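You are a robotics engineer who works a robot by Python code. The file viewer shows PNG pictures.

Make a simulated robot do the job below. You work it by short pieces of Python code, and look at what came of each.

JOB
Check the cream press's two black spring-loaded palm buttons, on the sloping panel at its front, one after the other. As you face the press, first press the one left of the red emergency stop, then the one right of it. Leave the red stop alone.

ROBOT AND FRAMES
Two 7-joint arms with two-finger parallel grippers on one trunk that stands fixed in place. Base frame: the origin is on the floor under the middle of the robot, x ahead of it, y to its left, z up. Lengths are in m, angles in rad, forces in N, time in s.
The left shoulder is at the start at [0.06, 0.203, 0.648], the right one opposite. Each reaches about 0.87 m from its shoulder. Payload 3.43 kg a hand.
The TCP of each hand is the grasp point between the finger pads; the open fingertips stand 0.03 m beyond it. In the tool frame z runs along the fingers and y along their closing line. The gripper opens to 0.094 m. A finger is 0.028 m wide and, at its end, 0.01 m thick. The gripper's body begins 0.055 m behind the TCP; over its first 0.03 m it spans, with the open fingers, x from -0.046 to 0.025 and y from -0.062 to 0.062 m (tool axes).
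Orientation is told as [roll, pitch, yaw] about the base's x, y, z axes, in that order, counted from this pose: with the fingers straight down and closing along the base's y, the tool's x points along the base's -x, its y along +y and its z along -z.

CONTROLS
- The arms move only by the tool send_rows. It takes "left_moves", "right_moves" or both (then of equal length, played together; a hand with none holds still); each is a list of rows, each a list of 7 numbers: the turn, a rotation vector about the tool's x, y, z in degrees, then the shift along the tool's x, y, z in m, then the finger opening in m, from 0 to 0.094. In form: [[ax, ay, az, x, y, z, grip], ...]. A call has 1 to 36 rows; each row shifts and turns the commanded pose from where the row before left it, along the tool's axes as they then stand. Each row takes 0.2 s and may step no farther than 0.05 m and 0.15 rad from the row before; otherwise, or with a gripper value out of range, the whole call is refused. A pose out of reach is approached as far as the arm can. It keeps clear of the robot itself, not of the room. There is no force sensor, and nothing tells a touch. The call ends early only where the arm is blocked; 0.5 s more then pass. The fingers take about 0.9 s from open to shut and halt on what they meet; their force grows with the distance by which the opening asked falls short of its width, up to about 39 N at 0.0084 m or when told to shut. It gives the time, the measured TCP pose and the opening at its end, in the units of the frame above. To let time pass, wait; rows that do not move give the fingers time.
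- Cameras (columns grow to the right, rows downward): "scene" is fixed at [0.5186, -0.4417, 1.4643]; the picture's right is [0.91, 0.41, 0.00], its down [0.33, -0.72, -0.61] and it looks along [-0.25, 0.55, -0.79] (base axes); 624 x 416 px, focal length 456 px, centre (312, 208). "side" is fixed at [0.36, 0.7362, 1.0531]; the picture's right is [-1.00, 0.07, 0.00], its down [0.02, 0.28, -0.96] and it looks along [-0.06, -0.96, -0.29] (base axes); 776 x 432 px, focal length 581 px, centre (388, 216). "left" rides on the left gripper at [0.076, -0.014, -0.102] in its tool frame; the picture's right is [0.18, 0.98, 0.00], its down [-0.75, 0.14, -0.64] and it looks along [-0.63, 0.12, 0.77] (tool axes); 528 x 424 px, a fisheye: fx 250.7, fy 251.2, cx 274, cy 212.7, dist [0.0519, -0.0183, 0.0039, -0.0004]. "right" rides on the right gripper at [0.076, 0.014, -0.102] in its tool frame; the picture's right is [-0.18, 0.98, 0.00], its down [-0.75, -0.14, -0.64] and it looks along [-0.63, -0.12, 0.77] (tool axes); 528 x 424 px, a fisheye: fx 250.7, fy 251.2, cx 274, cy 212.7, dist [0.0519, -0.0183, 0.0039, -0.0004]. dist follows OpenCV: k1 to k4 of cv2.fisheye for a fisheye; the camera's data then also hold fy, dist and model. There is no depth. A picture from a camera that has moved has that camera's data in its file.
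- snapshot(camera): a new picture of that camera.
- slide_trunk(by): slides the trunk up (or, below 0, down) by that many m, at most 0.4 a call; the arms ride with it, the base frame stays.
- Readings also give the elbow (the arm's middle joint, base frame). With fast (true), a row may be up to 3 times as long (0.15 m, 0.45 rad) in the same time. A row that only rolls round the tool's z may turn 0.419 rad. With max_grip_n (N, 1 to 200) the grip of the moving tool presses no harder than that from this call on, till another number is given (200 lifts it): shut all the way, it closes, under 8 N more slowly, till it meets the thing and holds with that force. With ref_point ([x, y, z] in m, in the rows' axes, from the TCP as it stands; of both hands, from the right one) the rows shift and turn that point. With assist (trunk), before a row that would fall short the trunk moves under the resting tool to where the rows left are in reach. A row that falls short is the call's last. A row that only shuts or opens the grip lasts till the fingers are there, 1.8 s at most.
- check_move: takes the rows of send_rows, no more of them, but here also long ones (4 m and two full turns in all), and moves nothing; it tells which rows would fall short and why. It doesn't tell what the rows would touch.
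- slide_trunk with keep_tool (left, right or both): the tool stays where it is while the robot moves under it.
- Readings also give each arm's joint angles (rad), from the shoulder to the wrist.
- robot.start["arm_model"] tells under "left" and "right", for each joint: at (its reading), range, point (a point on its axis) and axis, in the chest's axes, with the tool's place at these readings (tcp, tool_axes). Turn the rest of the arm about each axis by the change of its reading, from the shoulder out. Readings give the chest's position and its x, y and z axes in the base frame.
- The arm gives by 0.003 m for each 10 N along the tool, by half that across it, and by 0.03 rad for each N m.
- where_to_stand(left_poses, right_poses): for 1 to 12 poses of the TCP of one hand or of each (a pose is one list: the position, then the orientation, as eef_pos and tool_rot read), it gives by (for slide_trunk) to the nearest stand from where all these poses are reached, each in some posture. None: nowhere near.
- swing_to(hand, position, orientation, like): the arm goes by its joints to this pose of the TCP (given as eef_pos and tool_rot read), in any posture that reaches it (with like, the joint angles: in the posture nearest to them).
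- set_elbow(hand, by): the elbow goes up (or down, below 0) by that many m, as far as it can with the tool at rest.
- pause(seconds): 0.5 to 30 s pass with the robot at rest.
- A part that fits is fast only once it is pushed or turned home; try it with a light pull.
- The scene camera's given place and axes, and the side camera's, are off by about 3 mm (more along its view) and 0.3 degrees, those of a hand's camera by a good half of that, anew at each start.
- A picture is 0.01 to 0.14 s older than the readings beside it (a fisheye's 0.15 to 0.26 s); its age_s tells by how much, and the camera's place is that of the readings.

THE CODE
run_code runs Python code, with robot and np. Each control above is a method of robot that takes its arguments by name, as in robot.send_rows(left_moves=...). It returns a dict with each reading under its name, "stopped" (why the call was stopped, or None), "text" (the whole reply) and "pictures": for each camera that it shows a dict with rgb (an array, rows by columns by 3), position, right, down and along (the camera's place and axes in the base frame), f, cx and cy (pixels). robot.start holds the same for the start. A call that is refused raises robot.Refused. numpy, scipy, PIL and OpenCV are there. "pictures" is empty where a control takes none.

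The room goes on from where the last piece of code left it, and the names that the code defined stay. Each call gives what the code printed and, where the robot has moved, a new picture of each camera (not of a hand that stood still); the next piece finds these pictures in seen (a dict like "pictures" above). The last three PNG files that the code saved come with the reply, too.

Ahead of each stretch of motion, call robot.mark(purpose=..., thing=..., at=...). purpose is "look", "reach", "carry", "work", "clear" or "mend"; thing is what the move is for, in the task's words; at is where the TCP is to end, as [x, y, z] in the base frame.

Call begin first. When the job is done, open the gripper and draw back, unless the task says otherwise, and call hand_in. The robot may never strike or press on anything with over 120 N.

Request:
begin()

```text
The code runs in /workdir/runs/start0.
clock: 0.0
left_eef_pos: [0.3371, 0.1794, 0.9362]
left_tool_rot: [-0.002, 0.0, 0.002]
left_opening: 0.094
left_joint angles: [-0.267, 0.007, 0.346, 1.312, -0.318, 2.009, 0.504]
left_elbow: [0.0916, 0.3005, 0.9775]
right_eef_pos: [0.3572, -0.1329, 0.9119]
right_tool_rot: [0.0, 0.002, 0.0]
right_opening: 0.0939
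right_joint angles: [-0.293, 0.084, 0.396, 1.358, -0.319, 1.918, 0.616]
right_elbow: [0.1175, -0.2876, 0.9794]
trunk travel left (down, up): [-0.203, 0.047]
chest position: [0.0, 0.0005, 0.6469]
chest axes: [[1.0, 0.0, -0.0015], [0.0, 1.0, -0.0001], [0.0015, 0.0001, 1.0]]
at 0 s; pictures: scene, right, left, side
```

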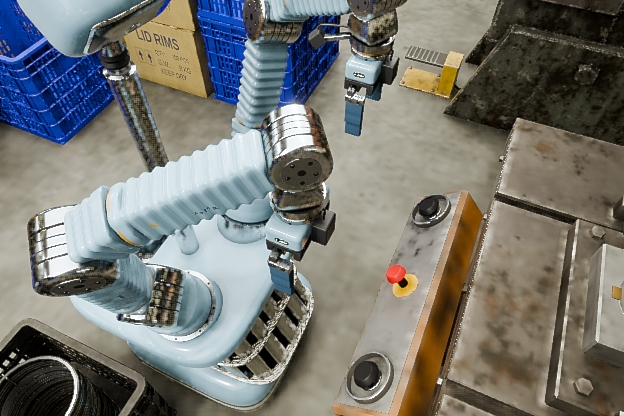

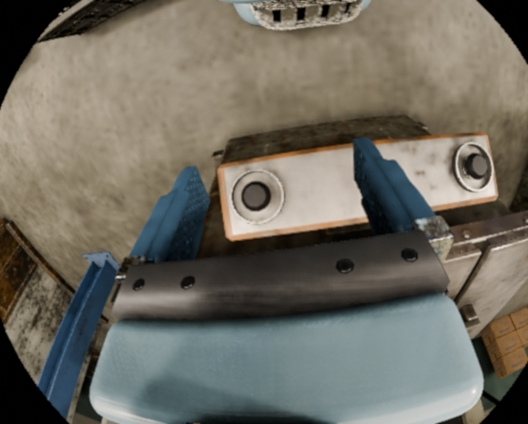

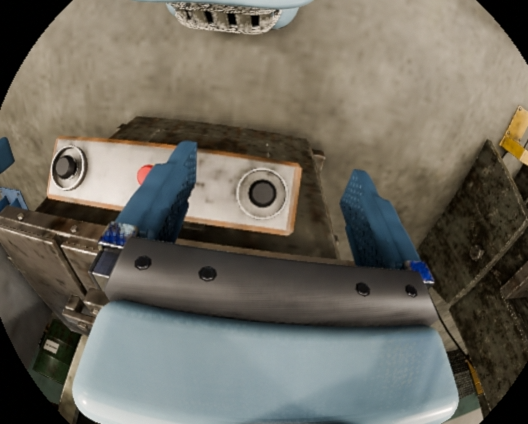

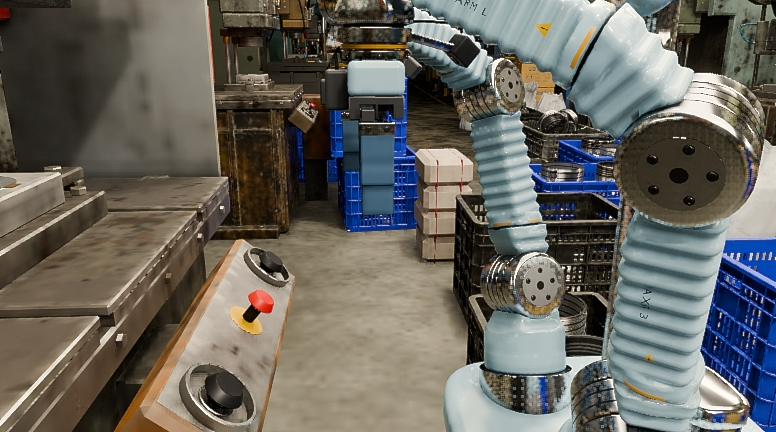

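```python
import numpy as np, cv2
from PIL import Image
S=robot.start
print(S.keys())
P=S['pictures']
for k,v in P.items():
    print(k,{a:(b if a!='rgb' else b.shape) for a,b in v.items()})
def crop(pic,x0,y0,x1,y1,s,name):
    im=Image.fromarray(pic['rgb']).crop((x0,y0,x1,y1)).resize(((x1-x0)*s,(y1-y0)*s),Image.BICUBIC)
    im.save(name)
crop(P['scene'],320,176,500,416,5,'a.png')
crop(P['side'],110,222,320,432,5,'b.png')
print(S['arm_model'])
```

```text
dict_keys(['stopped', 'text', 'clock', 'left_eef_pos', 'left_tool_rot', 'left_opening', 'left_joint angles', 'left_elbow', 'right_eef_pos', 'right_tool_rot', 'right_opening', 'right_joint angles', 'right_elbow', 'trunk travel left (down, up)', 'chest position', 'chest axes', 'pictures', 'arm_model'])
scene {'position': array([ 0.5186, -0.4417,  1.4643]), 'right': array([0.911 , 0.4123, 0.    ]), 'down': array([ 0.3277, -0.7242, -0.6068]), 'along': array([-0.2502,  0.5528, -0.7949]), 'f': 456.4, 'cx': 312.0, 'cy': 208.0, 'age_s': 0.018, 'rgb': (416, 624, 3)}
right {'position': array([ 0.2819, -0.1189,  1.0156]), 'right': array([0.1861, 0.9825, 0.0017]), 'down': array([ 0.7537, -0.1439,  0.6412]), 'along': array([ 0.6302, -0.1181, -0.7673]), 'f': 250.7, 'cx': 274.0, 'cy': 212.7, 'fy': 251.2, 'dist': array([ 0.0519, -0.0183,  0.0039, -0.0004]), 'model': 'fisheye', 'age_s': 0.224, 'rgb': (424, 528, 3)}
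left {'position': array([0.2603, 0.1651, 1.0392]), 'right': array([-1.833e-01,  9.830e-01, -1.000e-04]), 'down': array([0.7551, 0.1409, 0.6402]), 'along': array([ 0.6294,  0.1173, -0.7682]), 'f': 250.7, 'cx': 274.0, 'cy': 212.7, 'fy': 251.2, 'dist': array([ 0.0519, -0.0183,  0.0039, -0.0004]), 'model': 'fisheye', 'age_s': 0.189, 'rgb': (424, 528, 3)}
side {'position': array([0.36  , 0.7362, 1.0531]), 'right': array([-0.9978,  0.0668,  0.    ]), 'down': array([ 0.0191,  0.2847, -0.9584]), 'along': array([-0.0641, -0.9563, -0.2854]), 'f': 580.7, 'cx': 388.0, 'cy': 216.0, 'age_s': 0.034, 'rgb': (432, 776, 3)}
{'left': {'at': [-0.26738, 0.00698, 0.34505, 1.31231, -0.318, 2.00922, 0.50353], 'range': [[-2.25147, 2.25147], [-1.46608, 2.05949], [-2.56563, 2.56563], [0.03491, 2.56563], [-2.86234, 2.86234], [-2.00713, 2.00713], [-3.00197, 3.00197]], 'point': [[0.0592, 0.1473, -0.1509], [0.059, 0.2027, 0.0012], [0.0596, 0.2379, 0.098], [0.0907, 0.3, 0.3308], [0.1636, 0.2728, 0.4054], [0.3342, 0.1787, 0.4972], [0.3343, 0.1787, 0.4272]], 'axis': [[-0.0014, 0.3428, 0.9394], [0.2647, 0.906, -0.3302], [-0.0053, -0.3411, -0.94], [0.5753, 0.7679, -0.2818], [-0.7921, 0.4371, -0.4261], [0.4827, 0.8758, 0.0011], [-0.002, -0.0001, 1.0]], 'slides': [False, False, False, False, False, False, False], 'tcp': [0.3346, 0.1787, 0.2922], 'tool_axes': [[-1.0, 0.0001, -0.002], [0.0001, 1.0, 0.0001], [0.002, 0.0001, -1.0]]}, 'right': {'at': [-0.29269, 0.08447, 0.39671, 1.35856, -0.31905, 1.91742, 0.61523], 'range': [[-2.25147, 2.25147], [-1.46608, 2.05949], [-2.56563, 2.56563], [0.03491, 2.56563], [-2.86234, 2.86234], [-2.00713, 2.00713], [-3.00197, 3.00197]], 'point': [[0.0592, -0.1474, -0.1509], [0.059, -0.2029, 0.0011], [0.0672, -0.2357, 0.0984], [0.1143, -0.2896, 0.3306], [0.1891, -0.2508, 0.3978],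 [0.3545, -0.134, 0.4714], [0.3546, -0.134, 0.4014]], 'axis': [[0.0014, 0.343, -0.9394], [-0.289, 0.8994, 0.328], [0.0794, -0.3189, 0.9445], [-0.6352, 0.714, 0.2945], [0.7678, 0.5421, 0.3416], [-0.5767, 0.817, -0.0004], [0.0018, 0.0009, -1.0]], 'slides': [False, False, False, False, False, False, False], 'tcp': [0.3548, -0.1338, 0.2664], 'tool_axes': [[-1.0, 0.0006, -0.0018], [0.0006, 1.0, 0.0009], [0.0018, 0.0009, -1.0]]}}
at 0 s; pictures: a.png, b.png
```

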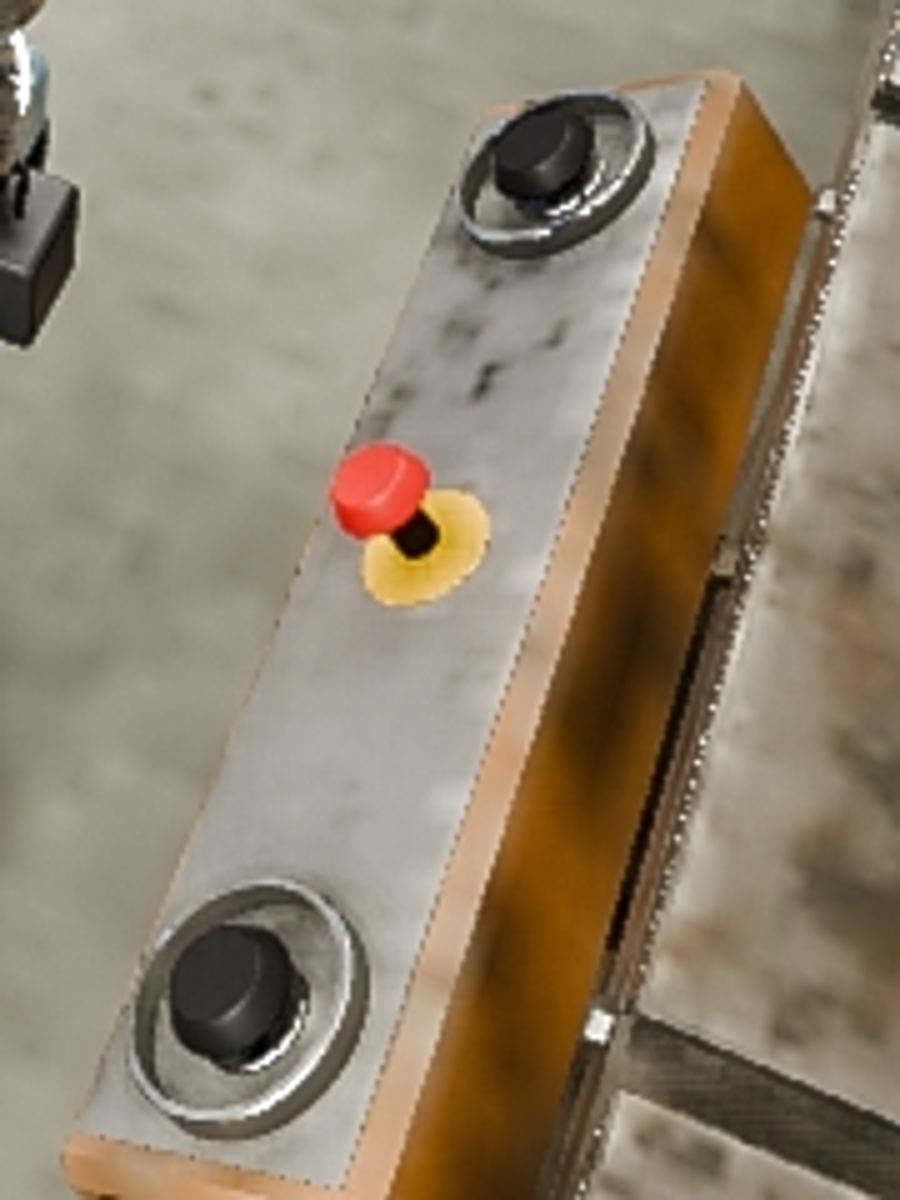

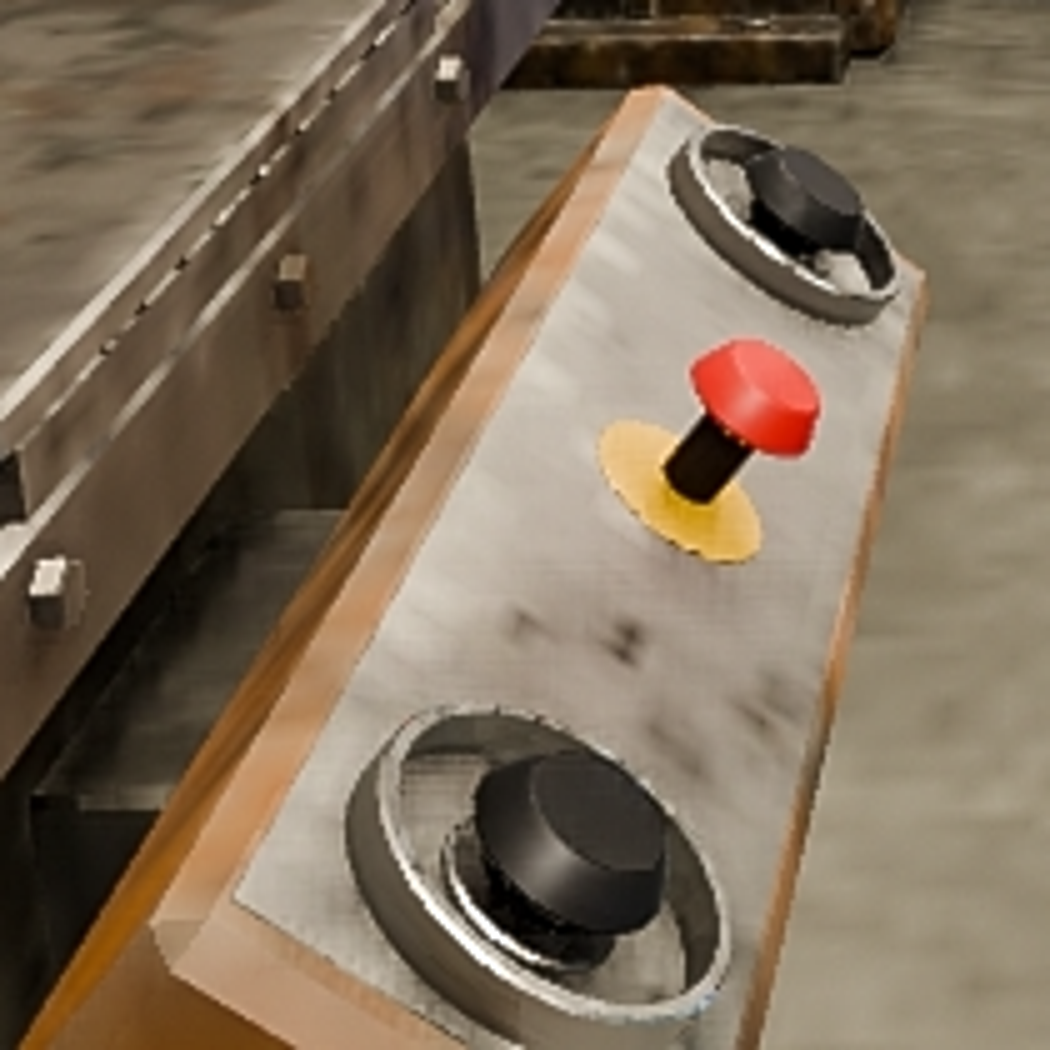

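```python
def cropim(pic,x0,y0,x1,y1,s):
    return Image.fromarray(pic['rgb']).crop((x0,y0,x1,y1)).resize(((x1-x0)*s,(y1-y0)*s),Image.BICUBIC)
def gam(im,g=0.6):
    a=np.asarray(im).astype(float)/255
    return Image.fromarray((a**g*255).astype(np.uint8))
gam(cropim(P['left'],30,120,320,250,5)).save('a.png')
gam(cropim(P['right'],210,120,510,250,5)).save('b.png')
```

```text
at 0 s; pictures: a.png, b.png
```

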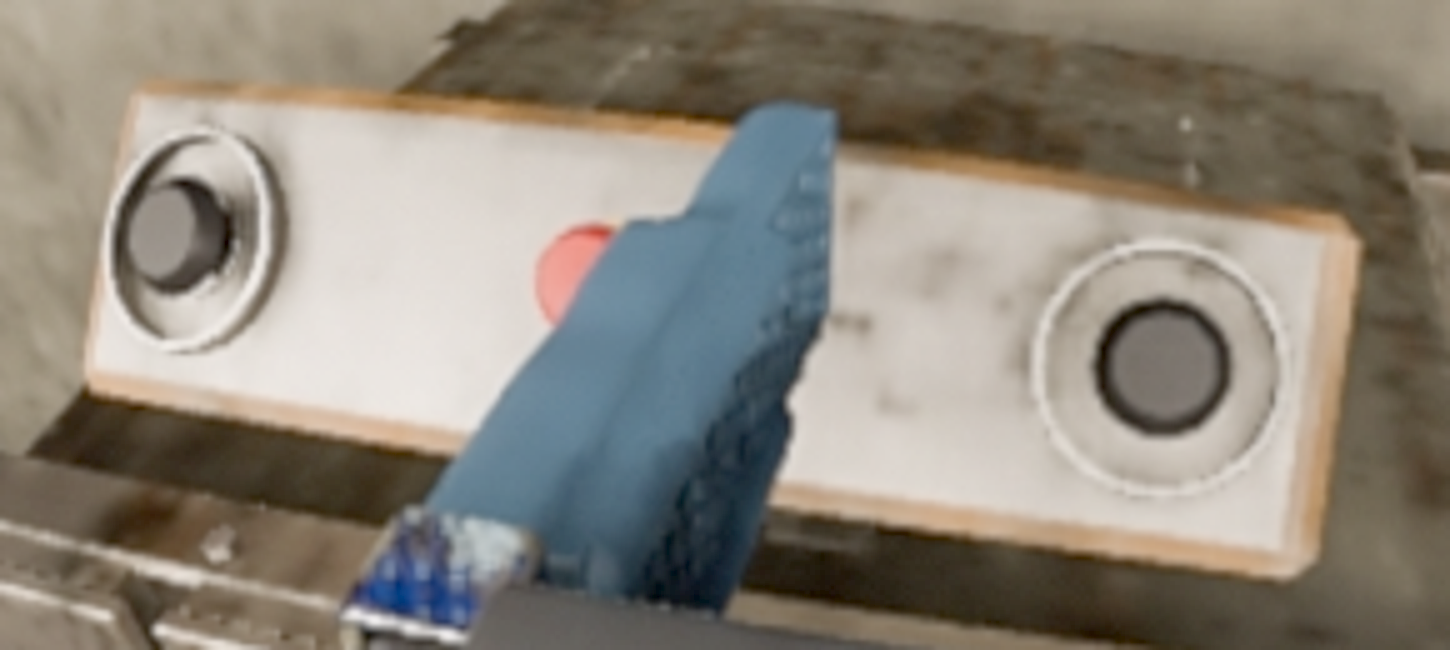

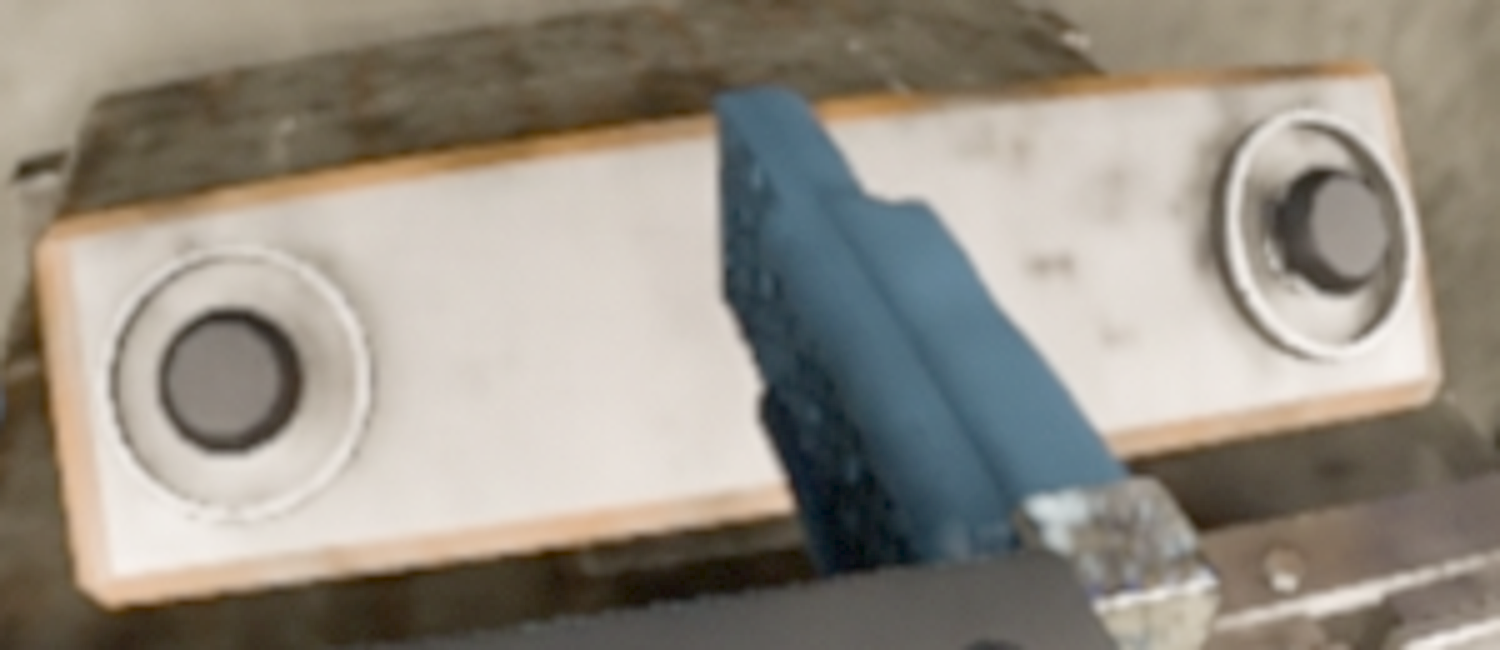

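```python
def ray(pic,u,v):
    x=(u-pic['cx'])/pic['f']; y=(v-pic['cy'])/pic.get('fy',pic['f'])
    if pic.get('model')=='fisheye':
        td=np.hypot(x,y); k=pic['dist']; t=td
        for _ in range(20):
            t=td/(1+k[0]*t**2+k[1]*t**4+k[2]*t**6+k[3]*t**8)
        s=np.tan(t)/max(td,1e-9); x*=s;y*=s
    d=np.array(pic['along'])+x*np.array(pic['right'])+y*np.array(pic['down'])
    return np.array(pic['position']),d/np.linalg.norm(d)
def proj(pic,p):
    p=np.atleast_2d(p)-np.array(pic['position'])
    X=p@np.array(pic['right']);Y=p@np.array(pic['down']);Z=p@np.array(pic['along'])
    if pic.get('model')=='fisheye':
        r=np.hypot(X,Y);t=np.arctan2(r,Z);k=pic['dist']
        td=t*(1+k[0]*t**2+k[1]*t**4+k[2]*t**6+k[3]*t**8)
        x=X/r*td;y=Y/r*td
    else: x=X/Z;y=Y/Z
    return np.c_[x*pic['f']+pic['cx'],y*pic.get('fy',pic['f'])+pic['cy']]
def tri(obs,PP=P):
    A=np.zeros((3,3));b=np.zeros(3)
    R=[]
    for c,(u,v) in obs.items():
        o,d=ray(PP[c],u,v);M=np.eye(3)-np.outer(d,d);A+=M;b+=M@o;R.append((c,M,o))
    p=np.linalg.solve(A,b)
    return p,{c:np.round(M@(p-o)*1000,1) for c,M,o in R}
off={'scene':(320,176),'side':(110,222),'left':(30,120),'right':(210,120)}
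def c5(o): return {c:(off[c][0]+u/5,off[c][1]+v/5) for c,(u,v) in o.items()}
pts={
'Lb':{'scene':(531,147),'side':(598,812),'left':(1163,368),'right':(1348,228)},
'Rb':{'scene':(217,973),'side':(820,181),'left':(160,233),'right':(225,381)},
'backL':{'scene':(707,82),'side':(235,898),'left':(1281,552),'right':(1425,378)},
'backR':{'scene':(345,1190),'side':(667,97),'left':(97,372),'right':(112,578)},
'frontR':{'scene':(76,1135),'side':(917,275),'left':(140,96),'right':(72,238)},
'frontL':{'left':(1326,232),'right':(1375,76)},
'red':{'scene':(373,478),'side':(770,377)},
'yel':{'scene':(426,547),'side':(680,491)},
}
T={}
for k,o in pts.items():
    T[k],r=tri(c5(o));print(k,T[k].round(4),r)
Q=np.array([T[k] for k in ['backL','backR','frontR','frontL','yel']])
u,s,vt=np.linalg.svd(Q-Q.mean(0));n=vt[2]*np.sign(vt[2][2]);print(n,s,np.degrees(np.arccos(n[2])))
for k in T: print(k,(T[k]-Q.mean(0))@n)
```

```text
Lb [0.4939 0.1902 0.7097] {'scene': array([-1.7,  1.5,  1.3]), 'side': array([ 3.1, -0.1,  1.3]), 'left': array([-0.3,  0.2, -0.2]), 'right': array([-1.1, -1.6, -2.4])}
Rb [ 0.4933 -0.1878  0.7096] {'scene': array([-2.3, -0.7, -0.2]), 'side': array([ 3.6, -0.3,  2.2]), 'left': array([ 0.4,  1. , -0.8]), 'right': array([-1.8,  0.1, -1.3])}
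backL [0.5521 0.2403 0.7257] {'scene': array([-1.7,  1.2,  1. ]), 'side': array([3.5, 0.2, 1.7]), 'left': array([-0.1, -0.7, -0.3]), 'right': array([-1.7, -0.6, -2.4])}
backR [ 0.5525 -0.2381  0.7243] {'scene': array([-1.7, -0.9, -0.3]), 'side': array([ 4.7, -0.2,  3.2]), 'left': array([-1.1, -0.4, -0.4]), 'right': array([-1.9,  1.5, -2.4])}
frontR [ 0.4671 -0.2385  0.6528] {'scene': array([-2.3, -0.3,  0.1]), 'side': array([ 2.7, -0.2,  1.1]), 'left': array([ 0.5,  1.2, -1. ]), 'right': array([-0.9, -0.7, -0.2])}
frontL [0.4649 0.2405 0.658 ] {'left': array([1.2, 0. , 0.6]), 'right': array([-1.2, -0. , -0.6])}
red [0.4824 0.0022 0.722 ] {'scene': array([-2.7, -0.4, -0.1]), 'side': array([2.7, 0.4, 0.1])}
yel [0.5087 0.002  0.6887] {'scene': array([-2.5, -0.4, -0.2]), 'side': array([2.5, 0.4, 0.2])}
[-0.6277293  -0.00706975  0.77839961] [0.4786464  0.11083436 0.00223378] 38.88572237072644
Lb 0.023567333940746053
Rb 0.02657278160551593
backL -0.0008789621650285516
backR 0.0012121873543414474
frontR -0.0008610993106764171
frontL 0.00123010741973588
red 0.0417003409567397
yel -0.0007022332983717152
at 0 s; pictures: none, as the robot has not moved
```

```python
from scipy.optimize import least_squares
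from scipy.spatial.transform import Rotation as Rot
cams=['scene','side','left','right']
def adj(pic,d):
    q=dict(pic);R=Rot.from_rotvec(d[3:]).as_matrix()
    q['position']=np.array(pic['position'])+d[:3]
    for a in('right','down','along'): q[a]=R@np.array(pic[a])
    return q
names=list(pts)
def res(x):
    r=[];PP={}
    for i,c in enumerate(cams):
        d=x[6*i:6*i+6];PP[c]=adj(P[c],d);s=1 if i<2 else 0.6
        r+=list(d[:3]/(0.0025*s))+list(d[3:]/(0.004*s))
    for j,k in enumerate(names):
        p=x[24+3*j:27+3*j]
        for c,uv in c5(pts[k]).items():
            r+=list((proj(PP[c],p)[0]-uv)/(0.5 if k in('Lb','Rb','red','yel') else 0.8))
    return np.array(r)
x0=np.r_[np.zeros(24),np.concatenate([T[k] for k in names])]
sol=least_squares(res,x0);x=sol.x
cov=np.linalg.inv(sol.jac.T@sol.jac)
T2={k:x[24+3*j:27+3*j] for j,k in enumerate(names)}
for j,k in enumerate(names):print(k,T2[k].round(4),(np.sqrt(np.diag(cov))[24+3*j:27+3*j]*1000).round(1))
print(x[:24].reshape(4,6).round(4),sol.cost)
PA={c:adj(P[c],x[6*i:6*i+6]) for i,c in enumerate(cams)};camd={c:x[6*i:6*i+6] for i,c in enumerate(cams)}
Q=np.array([T2[k] for k in ['backL','backR','frontR','frontL','yel']])
u,s,vt=np.linalg.svd(Q-Q.mean(0));n=vt[2]*np.sign(vt[2][2]);print(n,s,np.degrees(np.arccos(n[2])))
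for k in T2: print(k,(T2[k]-Q.mean(0))@n)
def circ(c,n,r,N=48):
    a=np.cross(n,[0,1,0]);a/=np.linalg.norm(a);b=np.cross(n,a);t=np.linspace(0,2*np.pi,N)
    return c+r*(np.outer(np.cos(t),a)+np.outer(np.sin(t),b))
def over(pic,box,s,curves,g=0.6):
    im=np.array(gam(cropim(pic,*box,s),g))
    for cv in curves:
        uv=(proj(pic,cv)-box[:2])*s
        for p in uv: cv2.circle(im,(int(p[0]),int(p[1])),1,(0,255,0),-1)
    return im
cur=[]
for k in('Lb','Rb'):
    cur+=[circ(T2[k],n,0.016),circ(T2[k]-0.011*n,n,0.021),circ(T2[k]-0.014*n,n,0.042)]
ims=[over(PA['side'],(170,352,270,432),8,cur),over(PA['side'],(232,235,302,291),11,cur),over(PA['scene'],(336,345,406,410),10,cur),over(PA['scene'],(400,185,470,235),11,cur)]
H=max(i.shape[0] for i in ims);W=max(i.shape[1] for i in ims)
out=np.zeros((2*H,2*W,3),np.uint8)
for i,im in enumerate(ims): out[i//2*H:i//2*H+im.shape[0],i%2*W:i%2*W+im.shape[1]]=im
Image.fromarray(out).save('a.png')
```

```text
Lb [0.4928 0.1896 0.7125] [1.4 1.4 1.7]
Rb [ 0.492  -0.1864  0.7133] [1.5 1.4 2. ]
backL [0.5506 0.2396 0.7281] [1.5 1.6 1.7]
backR [ 0.5509 -0.2366  0.7278] [1.7 1.7 2.1]
frontR [ 0.466  -0.2367  0.657 ] [1.6 1.7 2.5]
frontL [0.4645 0.24   0.6577] [2.4 2.4 3.9]
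red [0.4819 0.0024 0.727 ] [1.5 1.6 1.9]
yel [0.5081 0.0023 0.6938] [1.5 1.6 2. ]
[[-0.0014 -0.0002  0.001   0.0023  0.0028 -0.0005]
 [ 0.001  -0.0002  0.002  -0.003  -0.0014  0.0012]
 [ 0.0003 -0.0002  0.0001 -0.0005 -0.0005  0.    ]
 [-0.0002  0.0004 -0.0012 -0.0006  0.0009  0.0013]] 5.475431465023552
[-0.63680464 -0.00200575  0.77102258] [0.47649149 0.1109363  0.00091456] 39.55419497726359
Lb 0.024407097856535213
Rb 0.02626940925624403
backL -0.00043736691531226247
backR 0.00010409665166993355
frontR -0.00043282043203378217
frontL 0.00010599634631559731
red 0.04293143225632926
yel 0.0006600943493600226
at 0 s; pictures: a.png
```

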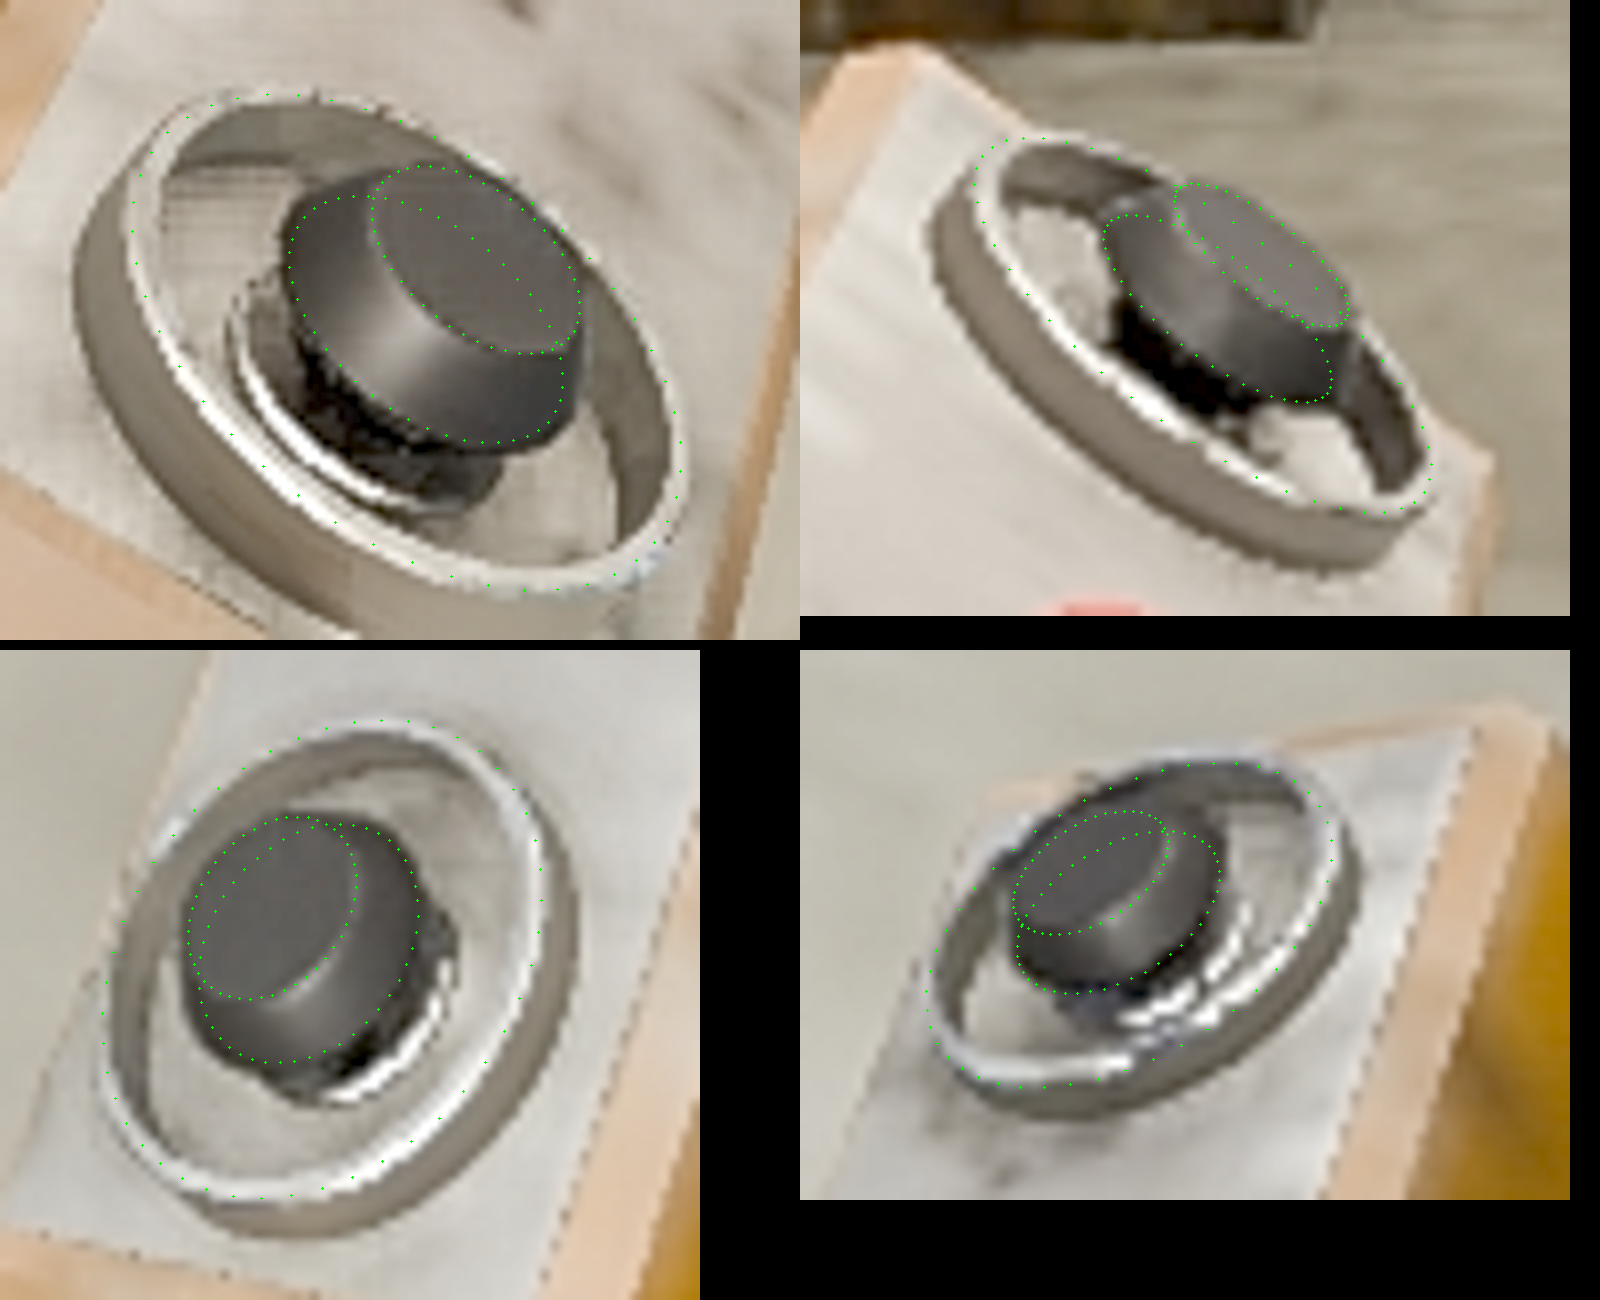

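```python
n=np.array([-np.sin(np.radians(39.6)),0,np.cos(np.radians(39.6))])
R0=np.diag([-1.,1,-1])
def Rof(rpy): return Rot.from_euler('xyz',rpy).as_matrix()@R0
Rp=Rof([0,-np.radians(39.6),0]);print(Rp,n)
BL=np.array([0.4925,0.1896,0.7128]);BR=np.array([0.4923,-0.1866,0.7130])
def path_rows(p0,Ra,p1,Rb,N,g0,g1,via=None,gN=None):
    rv=Rot.from_matrix(Ra.T@Rb).as_rotvec();rows=[];pp=p0;Rq=Ra
    w=np.sin(np.pi*(np.arange(N)+0.5)/N)**0.7;ss=np.cumsum(w)/w.sum()
    c=(p0+p1)/2 if via is None else via
    for i,s in enumerate(ss):
        p=(1-s)**2*p0+2*s*(1-s)*c+s*s*p1
        R=Ra@Rot.from_rotvec(rv*s).as_matrix()
        g=g0+(g1-g0)*min(1,(i+1)/(gN or N))
        rows.append([float(v) for v in np.r_[np.degrees(Rot.from_matrix(Rq.T@R).as_rotvec()),Rq.T@(p-pp),g]])
        pp=p;Rq=R
    return rows
for h,B in(('left',BL),('right',BR)):
    p0=np.array(S[h+'_eef_pos']);Ra=Rof(S[h+'_tool_rot'])
    pre=B+n*0.055
    rows=path_rows(p0,Ra,pre,Rp,9,0.094,0,via=pre+n*0.08,gN=6)
    print(np.round(rows,3))
    r=robot.check_move(**{h+'_moves':rows+[[0,0,0,0,0,0.04,0]]});print(r['text'])
```

```text
[[-0.77051324  0.          0.63742399]
 [ 0.          1.          0.        ]
 [-0.63742399  0.         -0.77051324]] [-0.63742399  0.          0.77051324]
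[[-3.000e-03 -1.819e+00  7.000e-03 -6.000e-03  1.000e-03  1.100e-02
   7.800e-02]
 [-7.000e-03 -3.813e+00  1.400e-02 -1.200e-02  2.000e-03  2.200e-02
   6.300e-02]
 [-9.000e-03 -5.140e+00  1.900e-02 -1.400e-02  2.000e-03  2.900e-02
   4.700e-02]
 [-1.100e-02 -5.931e+00  2.200e-02 -1.300e-02  2.000e-03  3.300e-02
   3.100e-02]
 [-1.100e-02 -6.194e+00  2.300e-02 -1.000e-02  2.000e-03  3.300e-02
   1.600e-02]
 [-1.100e-02 -5.931e+00  2.200e-02 -6.000e-03  1.000e-03  2.900e-02
   0.000e+00]
 [-9.000e-03 -5.140e+00  1.900e-02 -3.000e-03  1.000e-03  2.400e-02
   0.000e+00]
 [-7.000e-03 -3.813e+00  1.400e-02 -1.000e-03  0.000e+00  1.600e-02
   0.000e+00]
 [-3.000e-03 -1.819e+00  7.000e-03 -0.000e+00  0.000e+00  7.000e-03
   0.000e+00]]
every row is in reach
[[ 0.000e+00 -1.824e+00  0.000e+00 -5.000e-03 -5.000e-03  9.000e-03
   7.800e-02]
 [ 0.000e+00 -3.824e+00  0.000e+00 -9.000e-03 -9.000e-03  1.800e-02
   6.300e-02]
 [ 0.000e+00 -5.155e+00  0.000e+00 -1.100e-02 -1.100e-02  2.400e-02
   4.700e-02]
 [ 0.000e+00 -5.948e+00  0.000e+00 -1.000e-02 -1.100e-02  2.700e-02
   3.100e-02]
 [ 0.000e+00 -6.212e+00  0.000e+00 -8.000e-03 -8.000e-03  2.800e-02
   1.600e-02]
 [ 0.000e+00 -5.948e+00  0.000e+00 -5.000e-03 -6.000e-03  2.600e-02
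   0.000e+00]
 [ 0.000e+00 -5.155e+00  0.000e+00 -3.000e-03 -3.000e-03  2.200e-02
   0.000e+00]
 [ 0.000e+00 -3.824e+00  0.000e+00 -1.000e-03 -1.000e-03  1.600e-02
   0.000e+00]
 [ 0.000e+00 -1.824e+00  0.000e+00 -0.000e+00 -0.000e+00  7.000e-03
   0.000e+00]]
every row is in reach
at 0 s; pictures: scene, side
```

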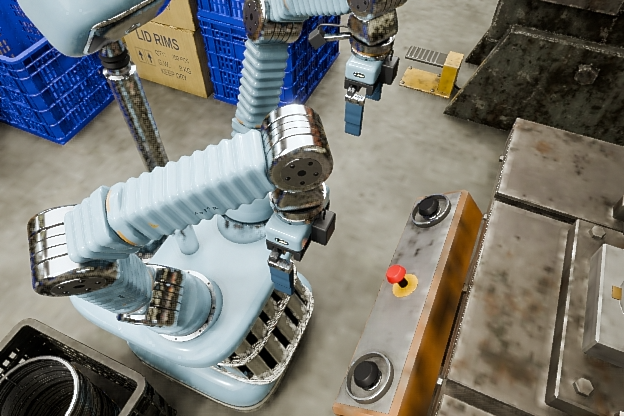

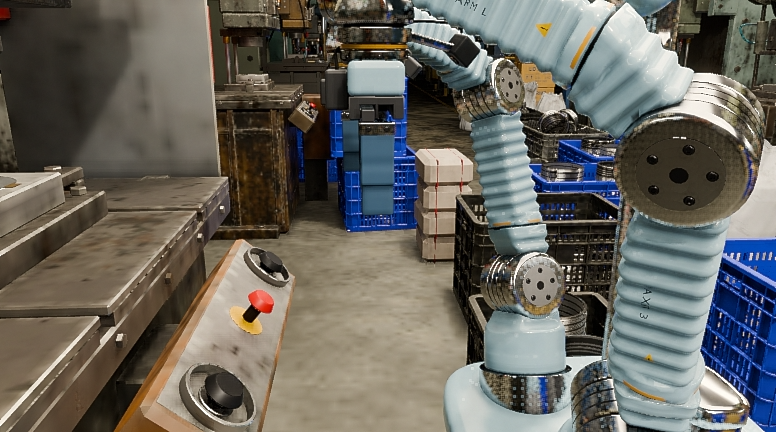

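```python
preL=BL+n*0.055
robot.mark(purpose='reach',thing='black palm button left of the red emergency stop',at=preL.tolist())
rows=path_rows(np.array(S['left_eef_pos']),Rof(S['left_tool_rot']),preL,Rp,9,0.094,0,via=preL+n*0.08,gN=6)
r=robot.send_rows(left_moves=rows);print(r['text'],preL)
```

```text
clock: 3.0
left_eef_pos: [0.4553, 0.189, 0.7577]
left_tool_rot: [0.007, -0.69, -0.008]
left_opening: 0.0
left_joint angles: [-0.119, -0.168, 0.234, 2.157, -0.754, 0.696, 0.709]
left_elbow: [0.0367, 0.3151, 0.9746]
right_eef_pos: [0.3571, -0.1331, 0.9116]
right_tool_rot: [0.0, 0.002, 0.0]
right_opening: 0.0939
right_joint angles: [-0.291, 0.084, 0.396, 1.36, -0.319, 1.916, 0.614]
right_elbow: [0.1171, -0.2904, 0.9784]
left joints allow a turn about the tool's z of: [3.84, -4.014]
trunk travel left (down, up): [-0.203, 0.047]
chest position: [-0.0001, 0.0005, 0.6469]
chest axes: [[1.0, 0.0, -0.0014], [0.0, 1.0, -0.0001], [0.0014, 0.0001, 1.0]] [0.45744168 0.1896     0.75517823]
at 3 s; pictures: scene, left, side
```

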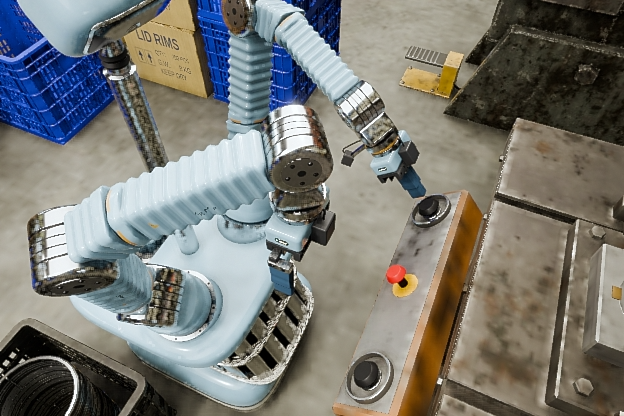

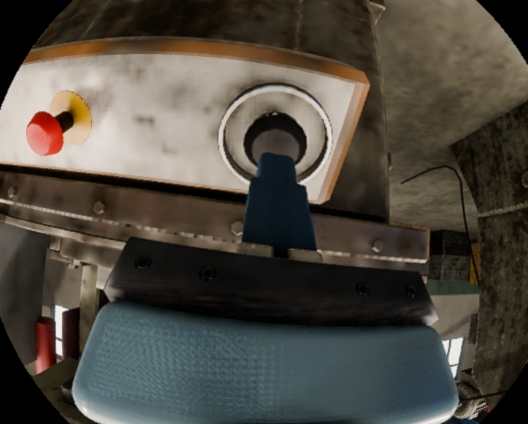

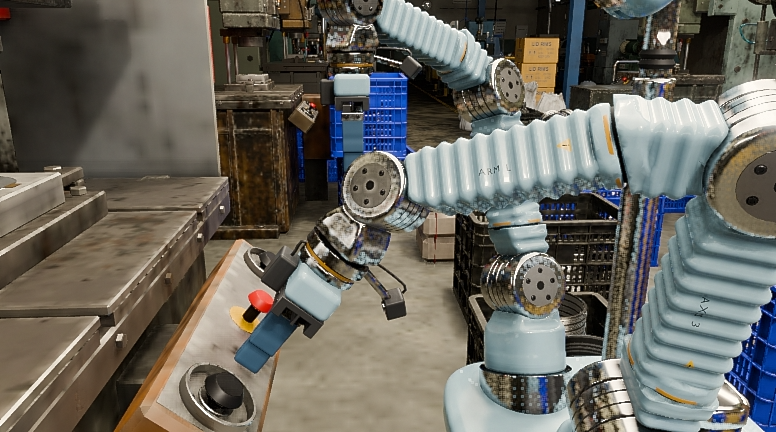

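```python
def tiprect(p,R,d=0.03):
    c=[(-.014,-.01),(.014,-.01),(.014,.01),(-.014,.01),(-.014,-.01)];o=[]
    for a,b in zip(c[:-1],c[1:]):
        for t in np.linspace(0,1,8): o.append(p+R@np.r_[np.array(a)*(1-t)+np.array(b)*t,d])
    return np.array(o)
def btn(B,d=0): return [circ(B-d*n,n,0.016),circ(B-(0.010+d)*n,n,0.0215),circ(B-0.014*n,n,0.042)]
pL=np.array(r['left_eef_pos']);RL=Rof(r['left_tool_rot'])
print(RL.T@(BL-pL))
cur=btn(BL)+[tiprect(pL,RL)]
Image.fromarray(over(adj(seen['side'],camd['side']),(170,322,300,432),8,cur)).save('a.png')
Image.fromarray(over(seen['left'],(205,70,345,210),7,cur)).save('b.png')
Image.fromarray(over(adj(seen['scene'],camd['scene']),(390,160,470,235),11,cur)).save('c.png')
preLpics=dict(seen)
```

```text
[-0.00010521  0.00048943  0.05830917]
at 3 s; pictures: a.png, b.png, c.png
```

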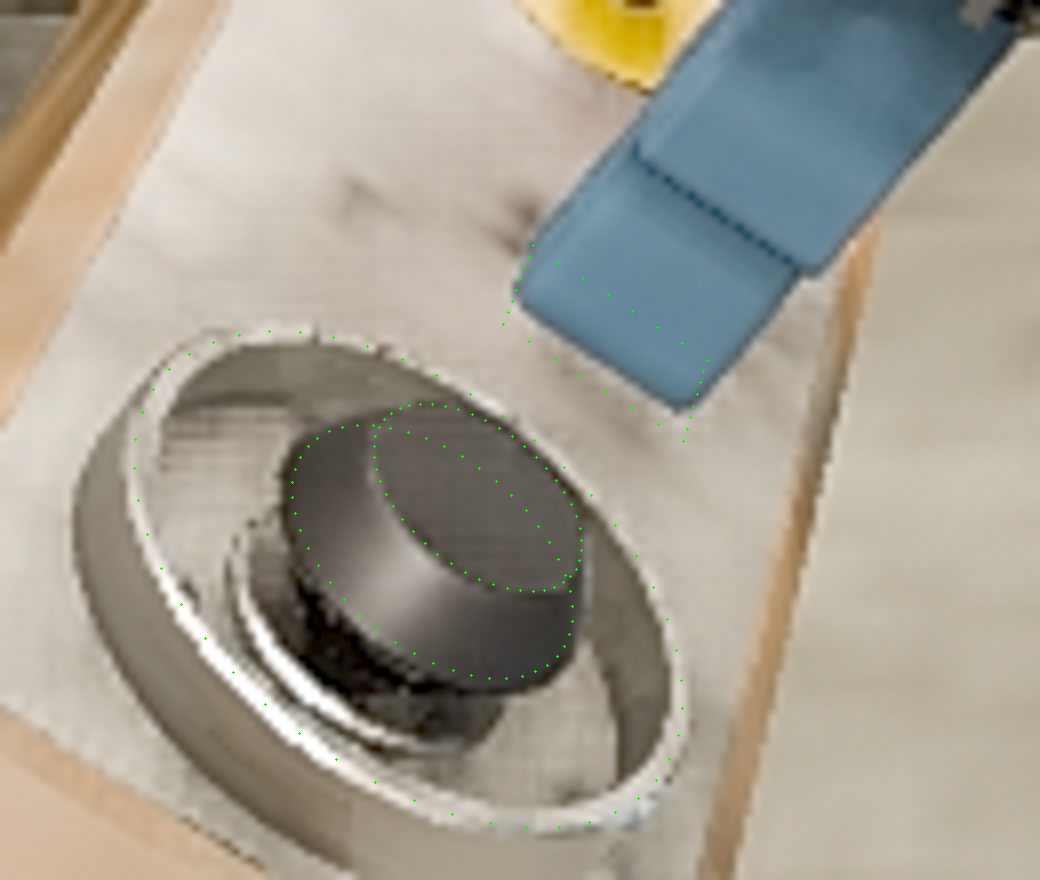

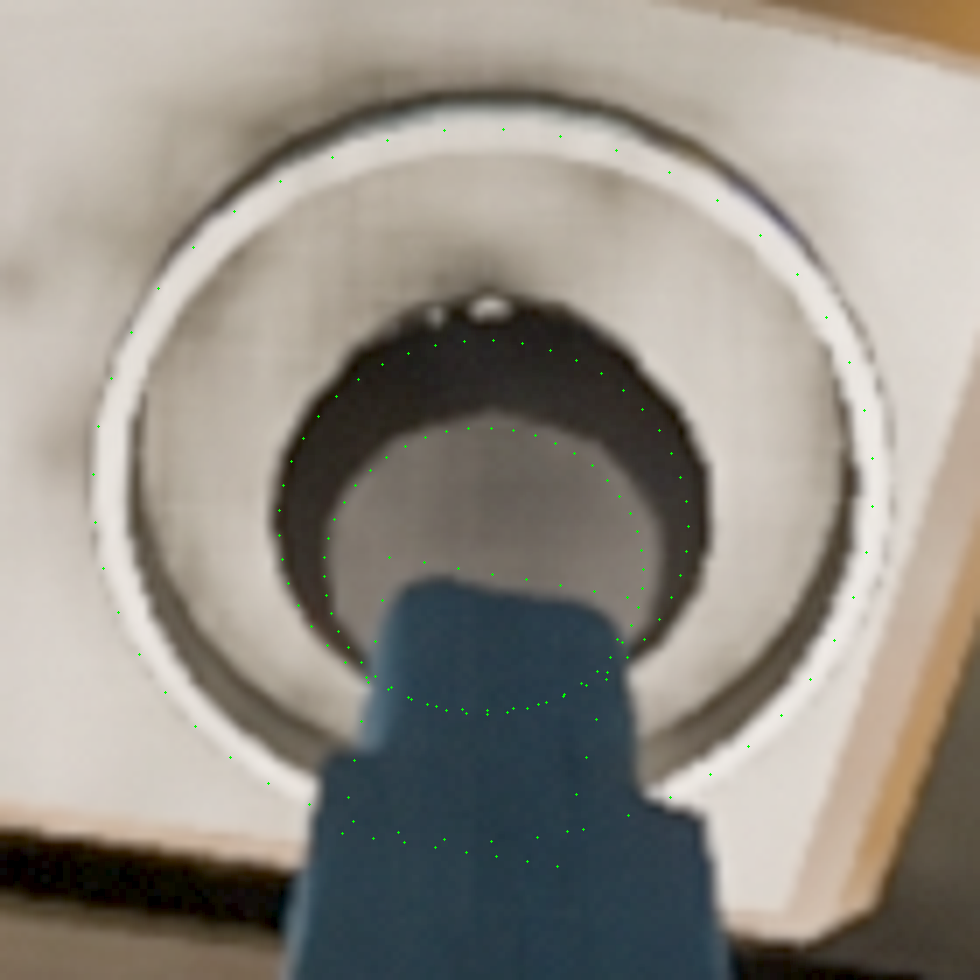

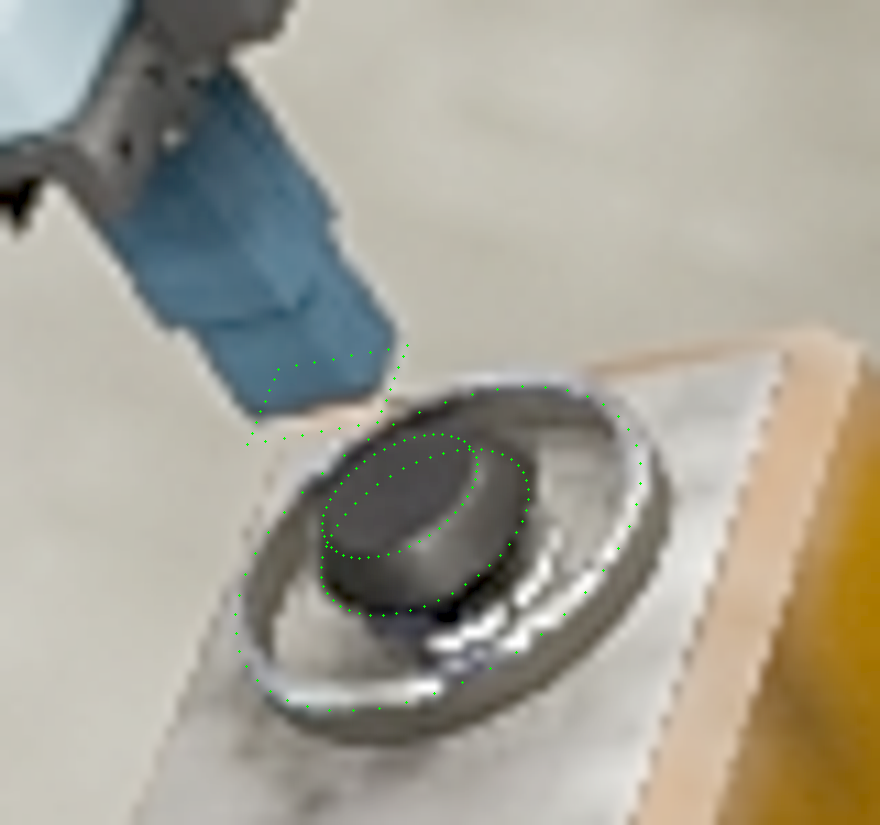

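```python
robot.mark(purpose='work',thing='black palm button left of the red emergency stop',at=(pL-n*0.042).tolist())
r=robot.send_rows(left_moves=[[0,0,0,0,0,d,0] for d in (0.011,0.012,0.008,0.005,0.004,0.002)]);print(r['text'])
p=np.array(r['left_eef_pos']);print(Rp.T@(p-pL),Rp.T@(BL-p))
sp=robot.snapshot(camera='side')['pictures']['side']
cur=btn(BL)+[tiprect(p,Rof(r['left_tool_rot']))]
Image.fromarray(over(adj(sp,camd['side']),(170,322,300,432),8,cur)).save('a.png')
```

```text
clock: 4.4
left_eef_pos: [0.4767, 0.188, 0.7318]
left_tool_rot: [0.007, -0.693, -0.01]
left_opening: 0.0
left_joint angles: [-0.084, -0.08, 0.227, 2.162, -0.853, 0.613, 0.787]
left_elbow: [0.0684, 0.3134, 0.9758]
right_eef_pos: [0.3566, -0.1354, 0.9108]
right_tool_rot: [0.0, 0.0, 0.0]
right_opening: 0.0939
right_joint angles: [-0.291, 0.086, 0.396, 1.361, -0.319, 1.915, 0.614]
right_elbow: [0.1171, -0.2904, 0.9784]
left joints allow a turn about the tool's z of: [3.84, -2.094]
trunk travel left (down, up): [-0.203, 0.047]
chest position: [-0.0001, 0.0002, 0.6476]
chest axes: [[1.0, 0.0001, 0.0006], [-0.0001, 1.0, 0.0002], [-0.0006, -0.0002, 1.0]]
[ 2.02979391e-05 -1.00000000e-03  3.35971664e-02] [-6.30534306e-05  1.60000000e-03  2.47110507e-02]
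at 4 s; pictures: scene, left, side, a.png
```

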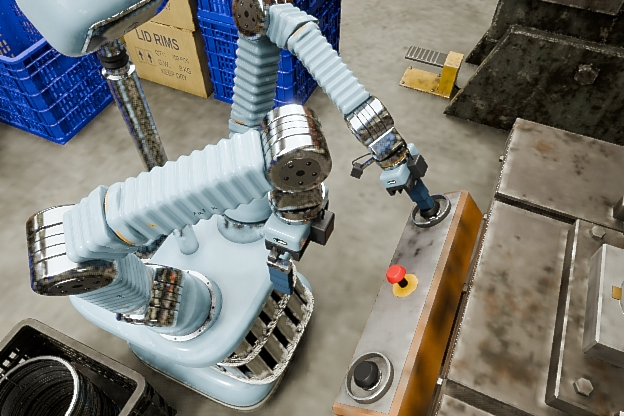

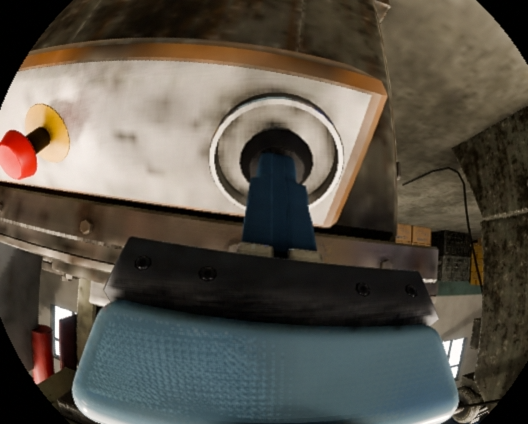

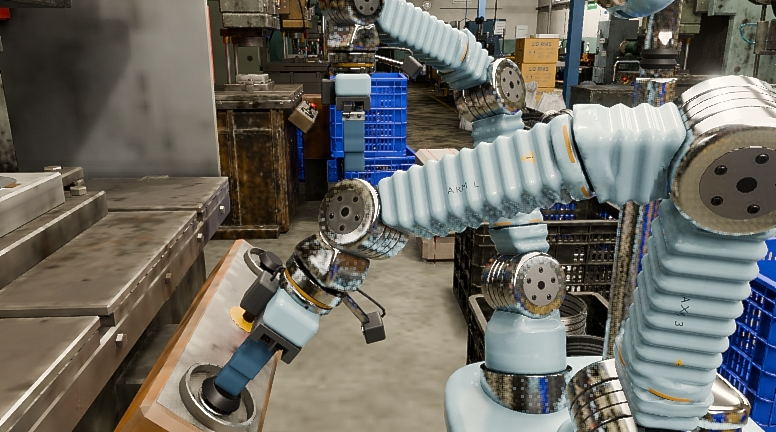

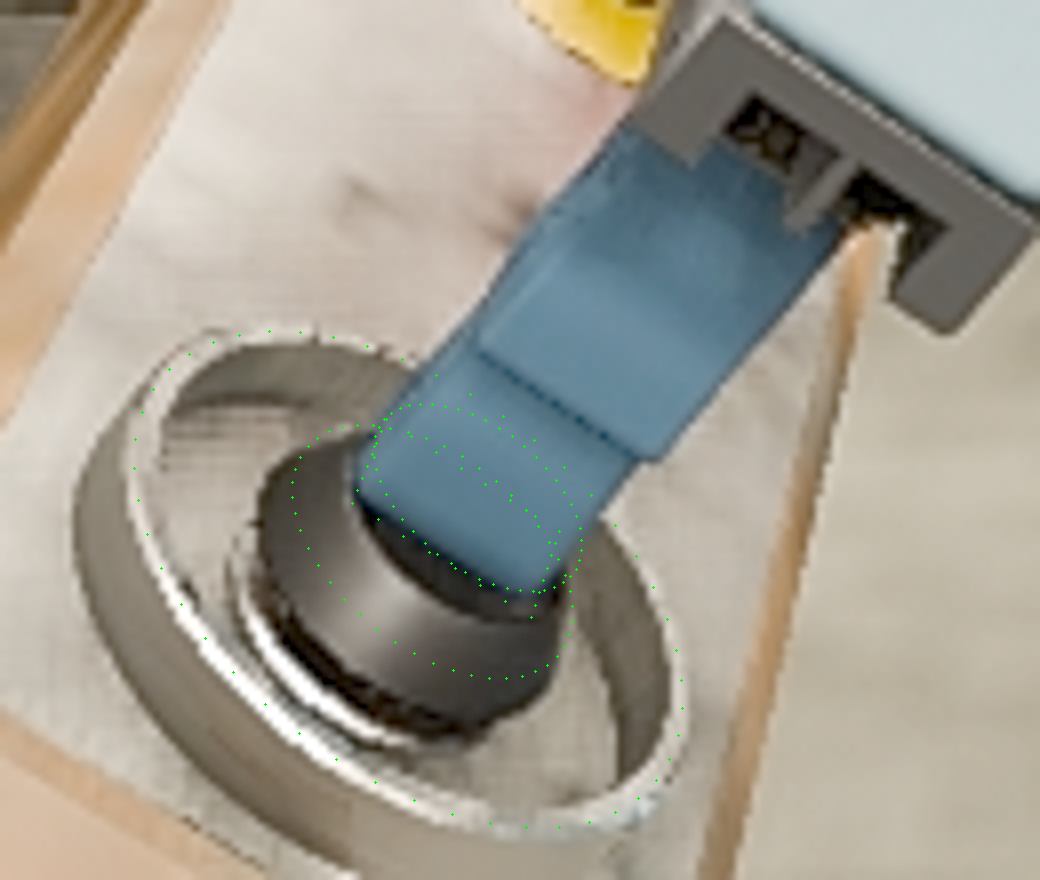

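```python
p1=p.copy();sp1=sp
r=robot.send_rows(left_moves=[[0,0,0,0,0,0.003,0]]);print(r['text'])
p=np.array(r['left_eef_pos']);print(Rp.T@(p-p1),Rp.T@(BL-p))
sp2=robot.snapshot(camera='side')['pictures']['side']
ims=[over(adj(q,camd['side']),(190,362,255,422),10,btn(BL,d)[:2]) for q,d in((preLpics['side'],0),(sp1,0.006),(sp2,0.006))]
Image.fromarray(np.hstack(ims)).save('a.png')
```

```text
clock: 5.0
left_eef_pos: [0.4768, 0.188, 0.7318]
left_tool_rot: [0.007, -0.693, -0.01]
left_opening: 0.0
left_joint angles: [-0.084, -0.079, 0.227, 2.162, -0.857, 0.613, 0.791]
left_elbow: [0.0663, 0.3108, 0.9767]
right_eef_pos: [0.3561, -0.1329, 0.9113]
right_tool_rot: [0.002, 0.0, 0.0]
right_opening: 0.0939
right_joint angles: [-0.291, 0.086, 0.396, 1.36, -0.319, 1.916, 0.614]
right_elbow: [0.1171, -0.2904, 0.9784]
left joints allow a turn about the tool's z of: [3.84, -2.094]
trunk travel left (down, up): [-0.203, 0.047]
chest position: [-0.0006, 0.0002, 0.6475]
chest axes: [[1.0, 0.0001, 0.0013], [-0.0001, 1.0, 0.0003], [-0.0013, -0.0003, 1.0]]
[-7.70513243e-05  0.00000000e+00  6.37423990e-05] [1.39978936e-05 1.60000000e-03 2.46473083e-02]
at 5 s; pictures: scene, side, a.png
```

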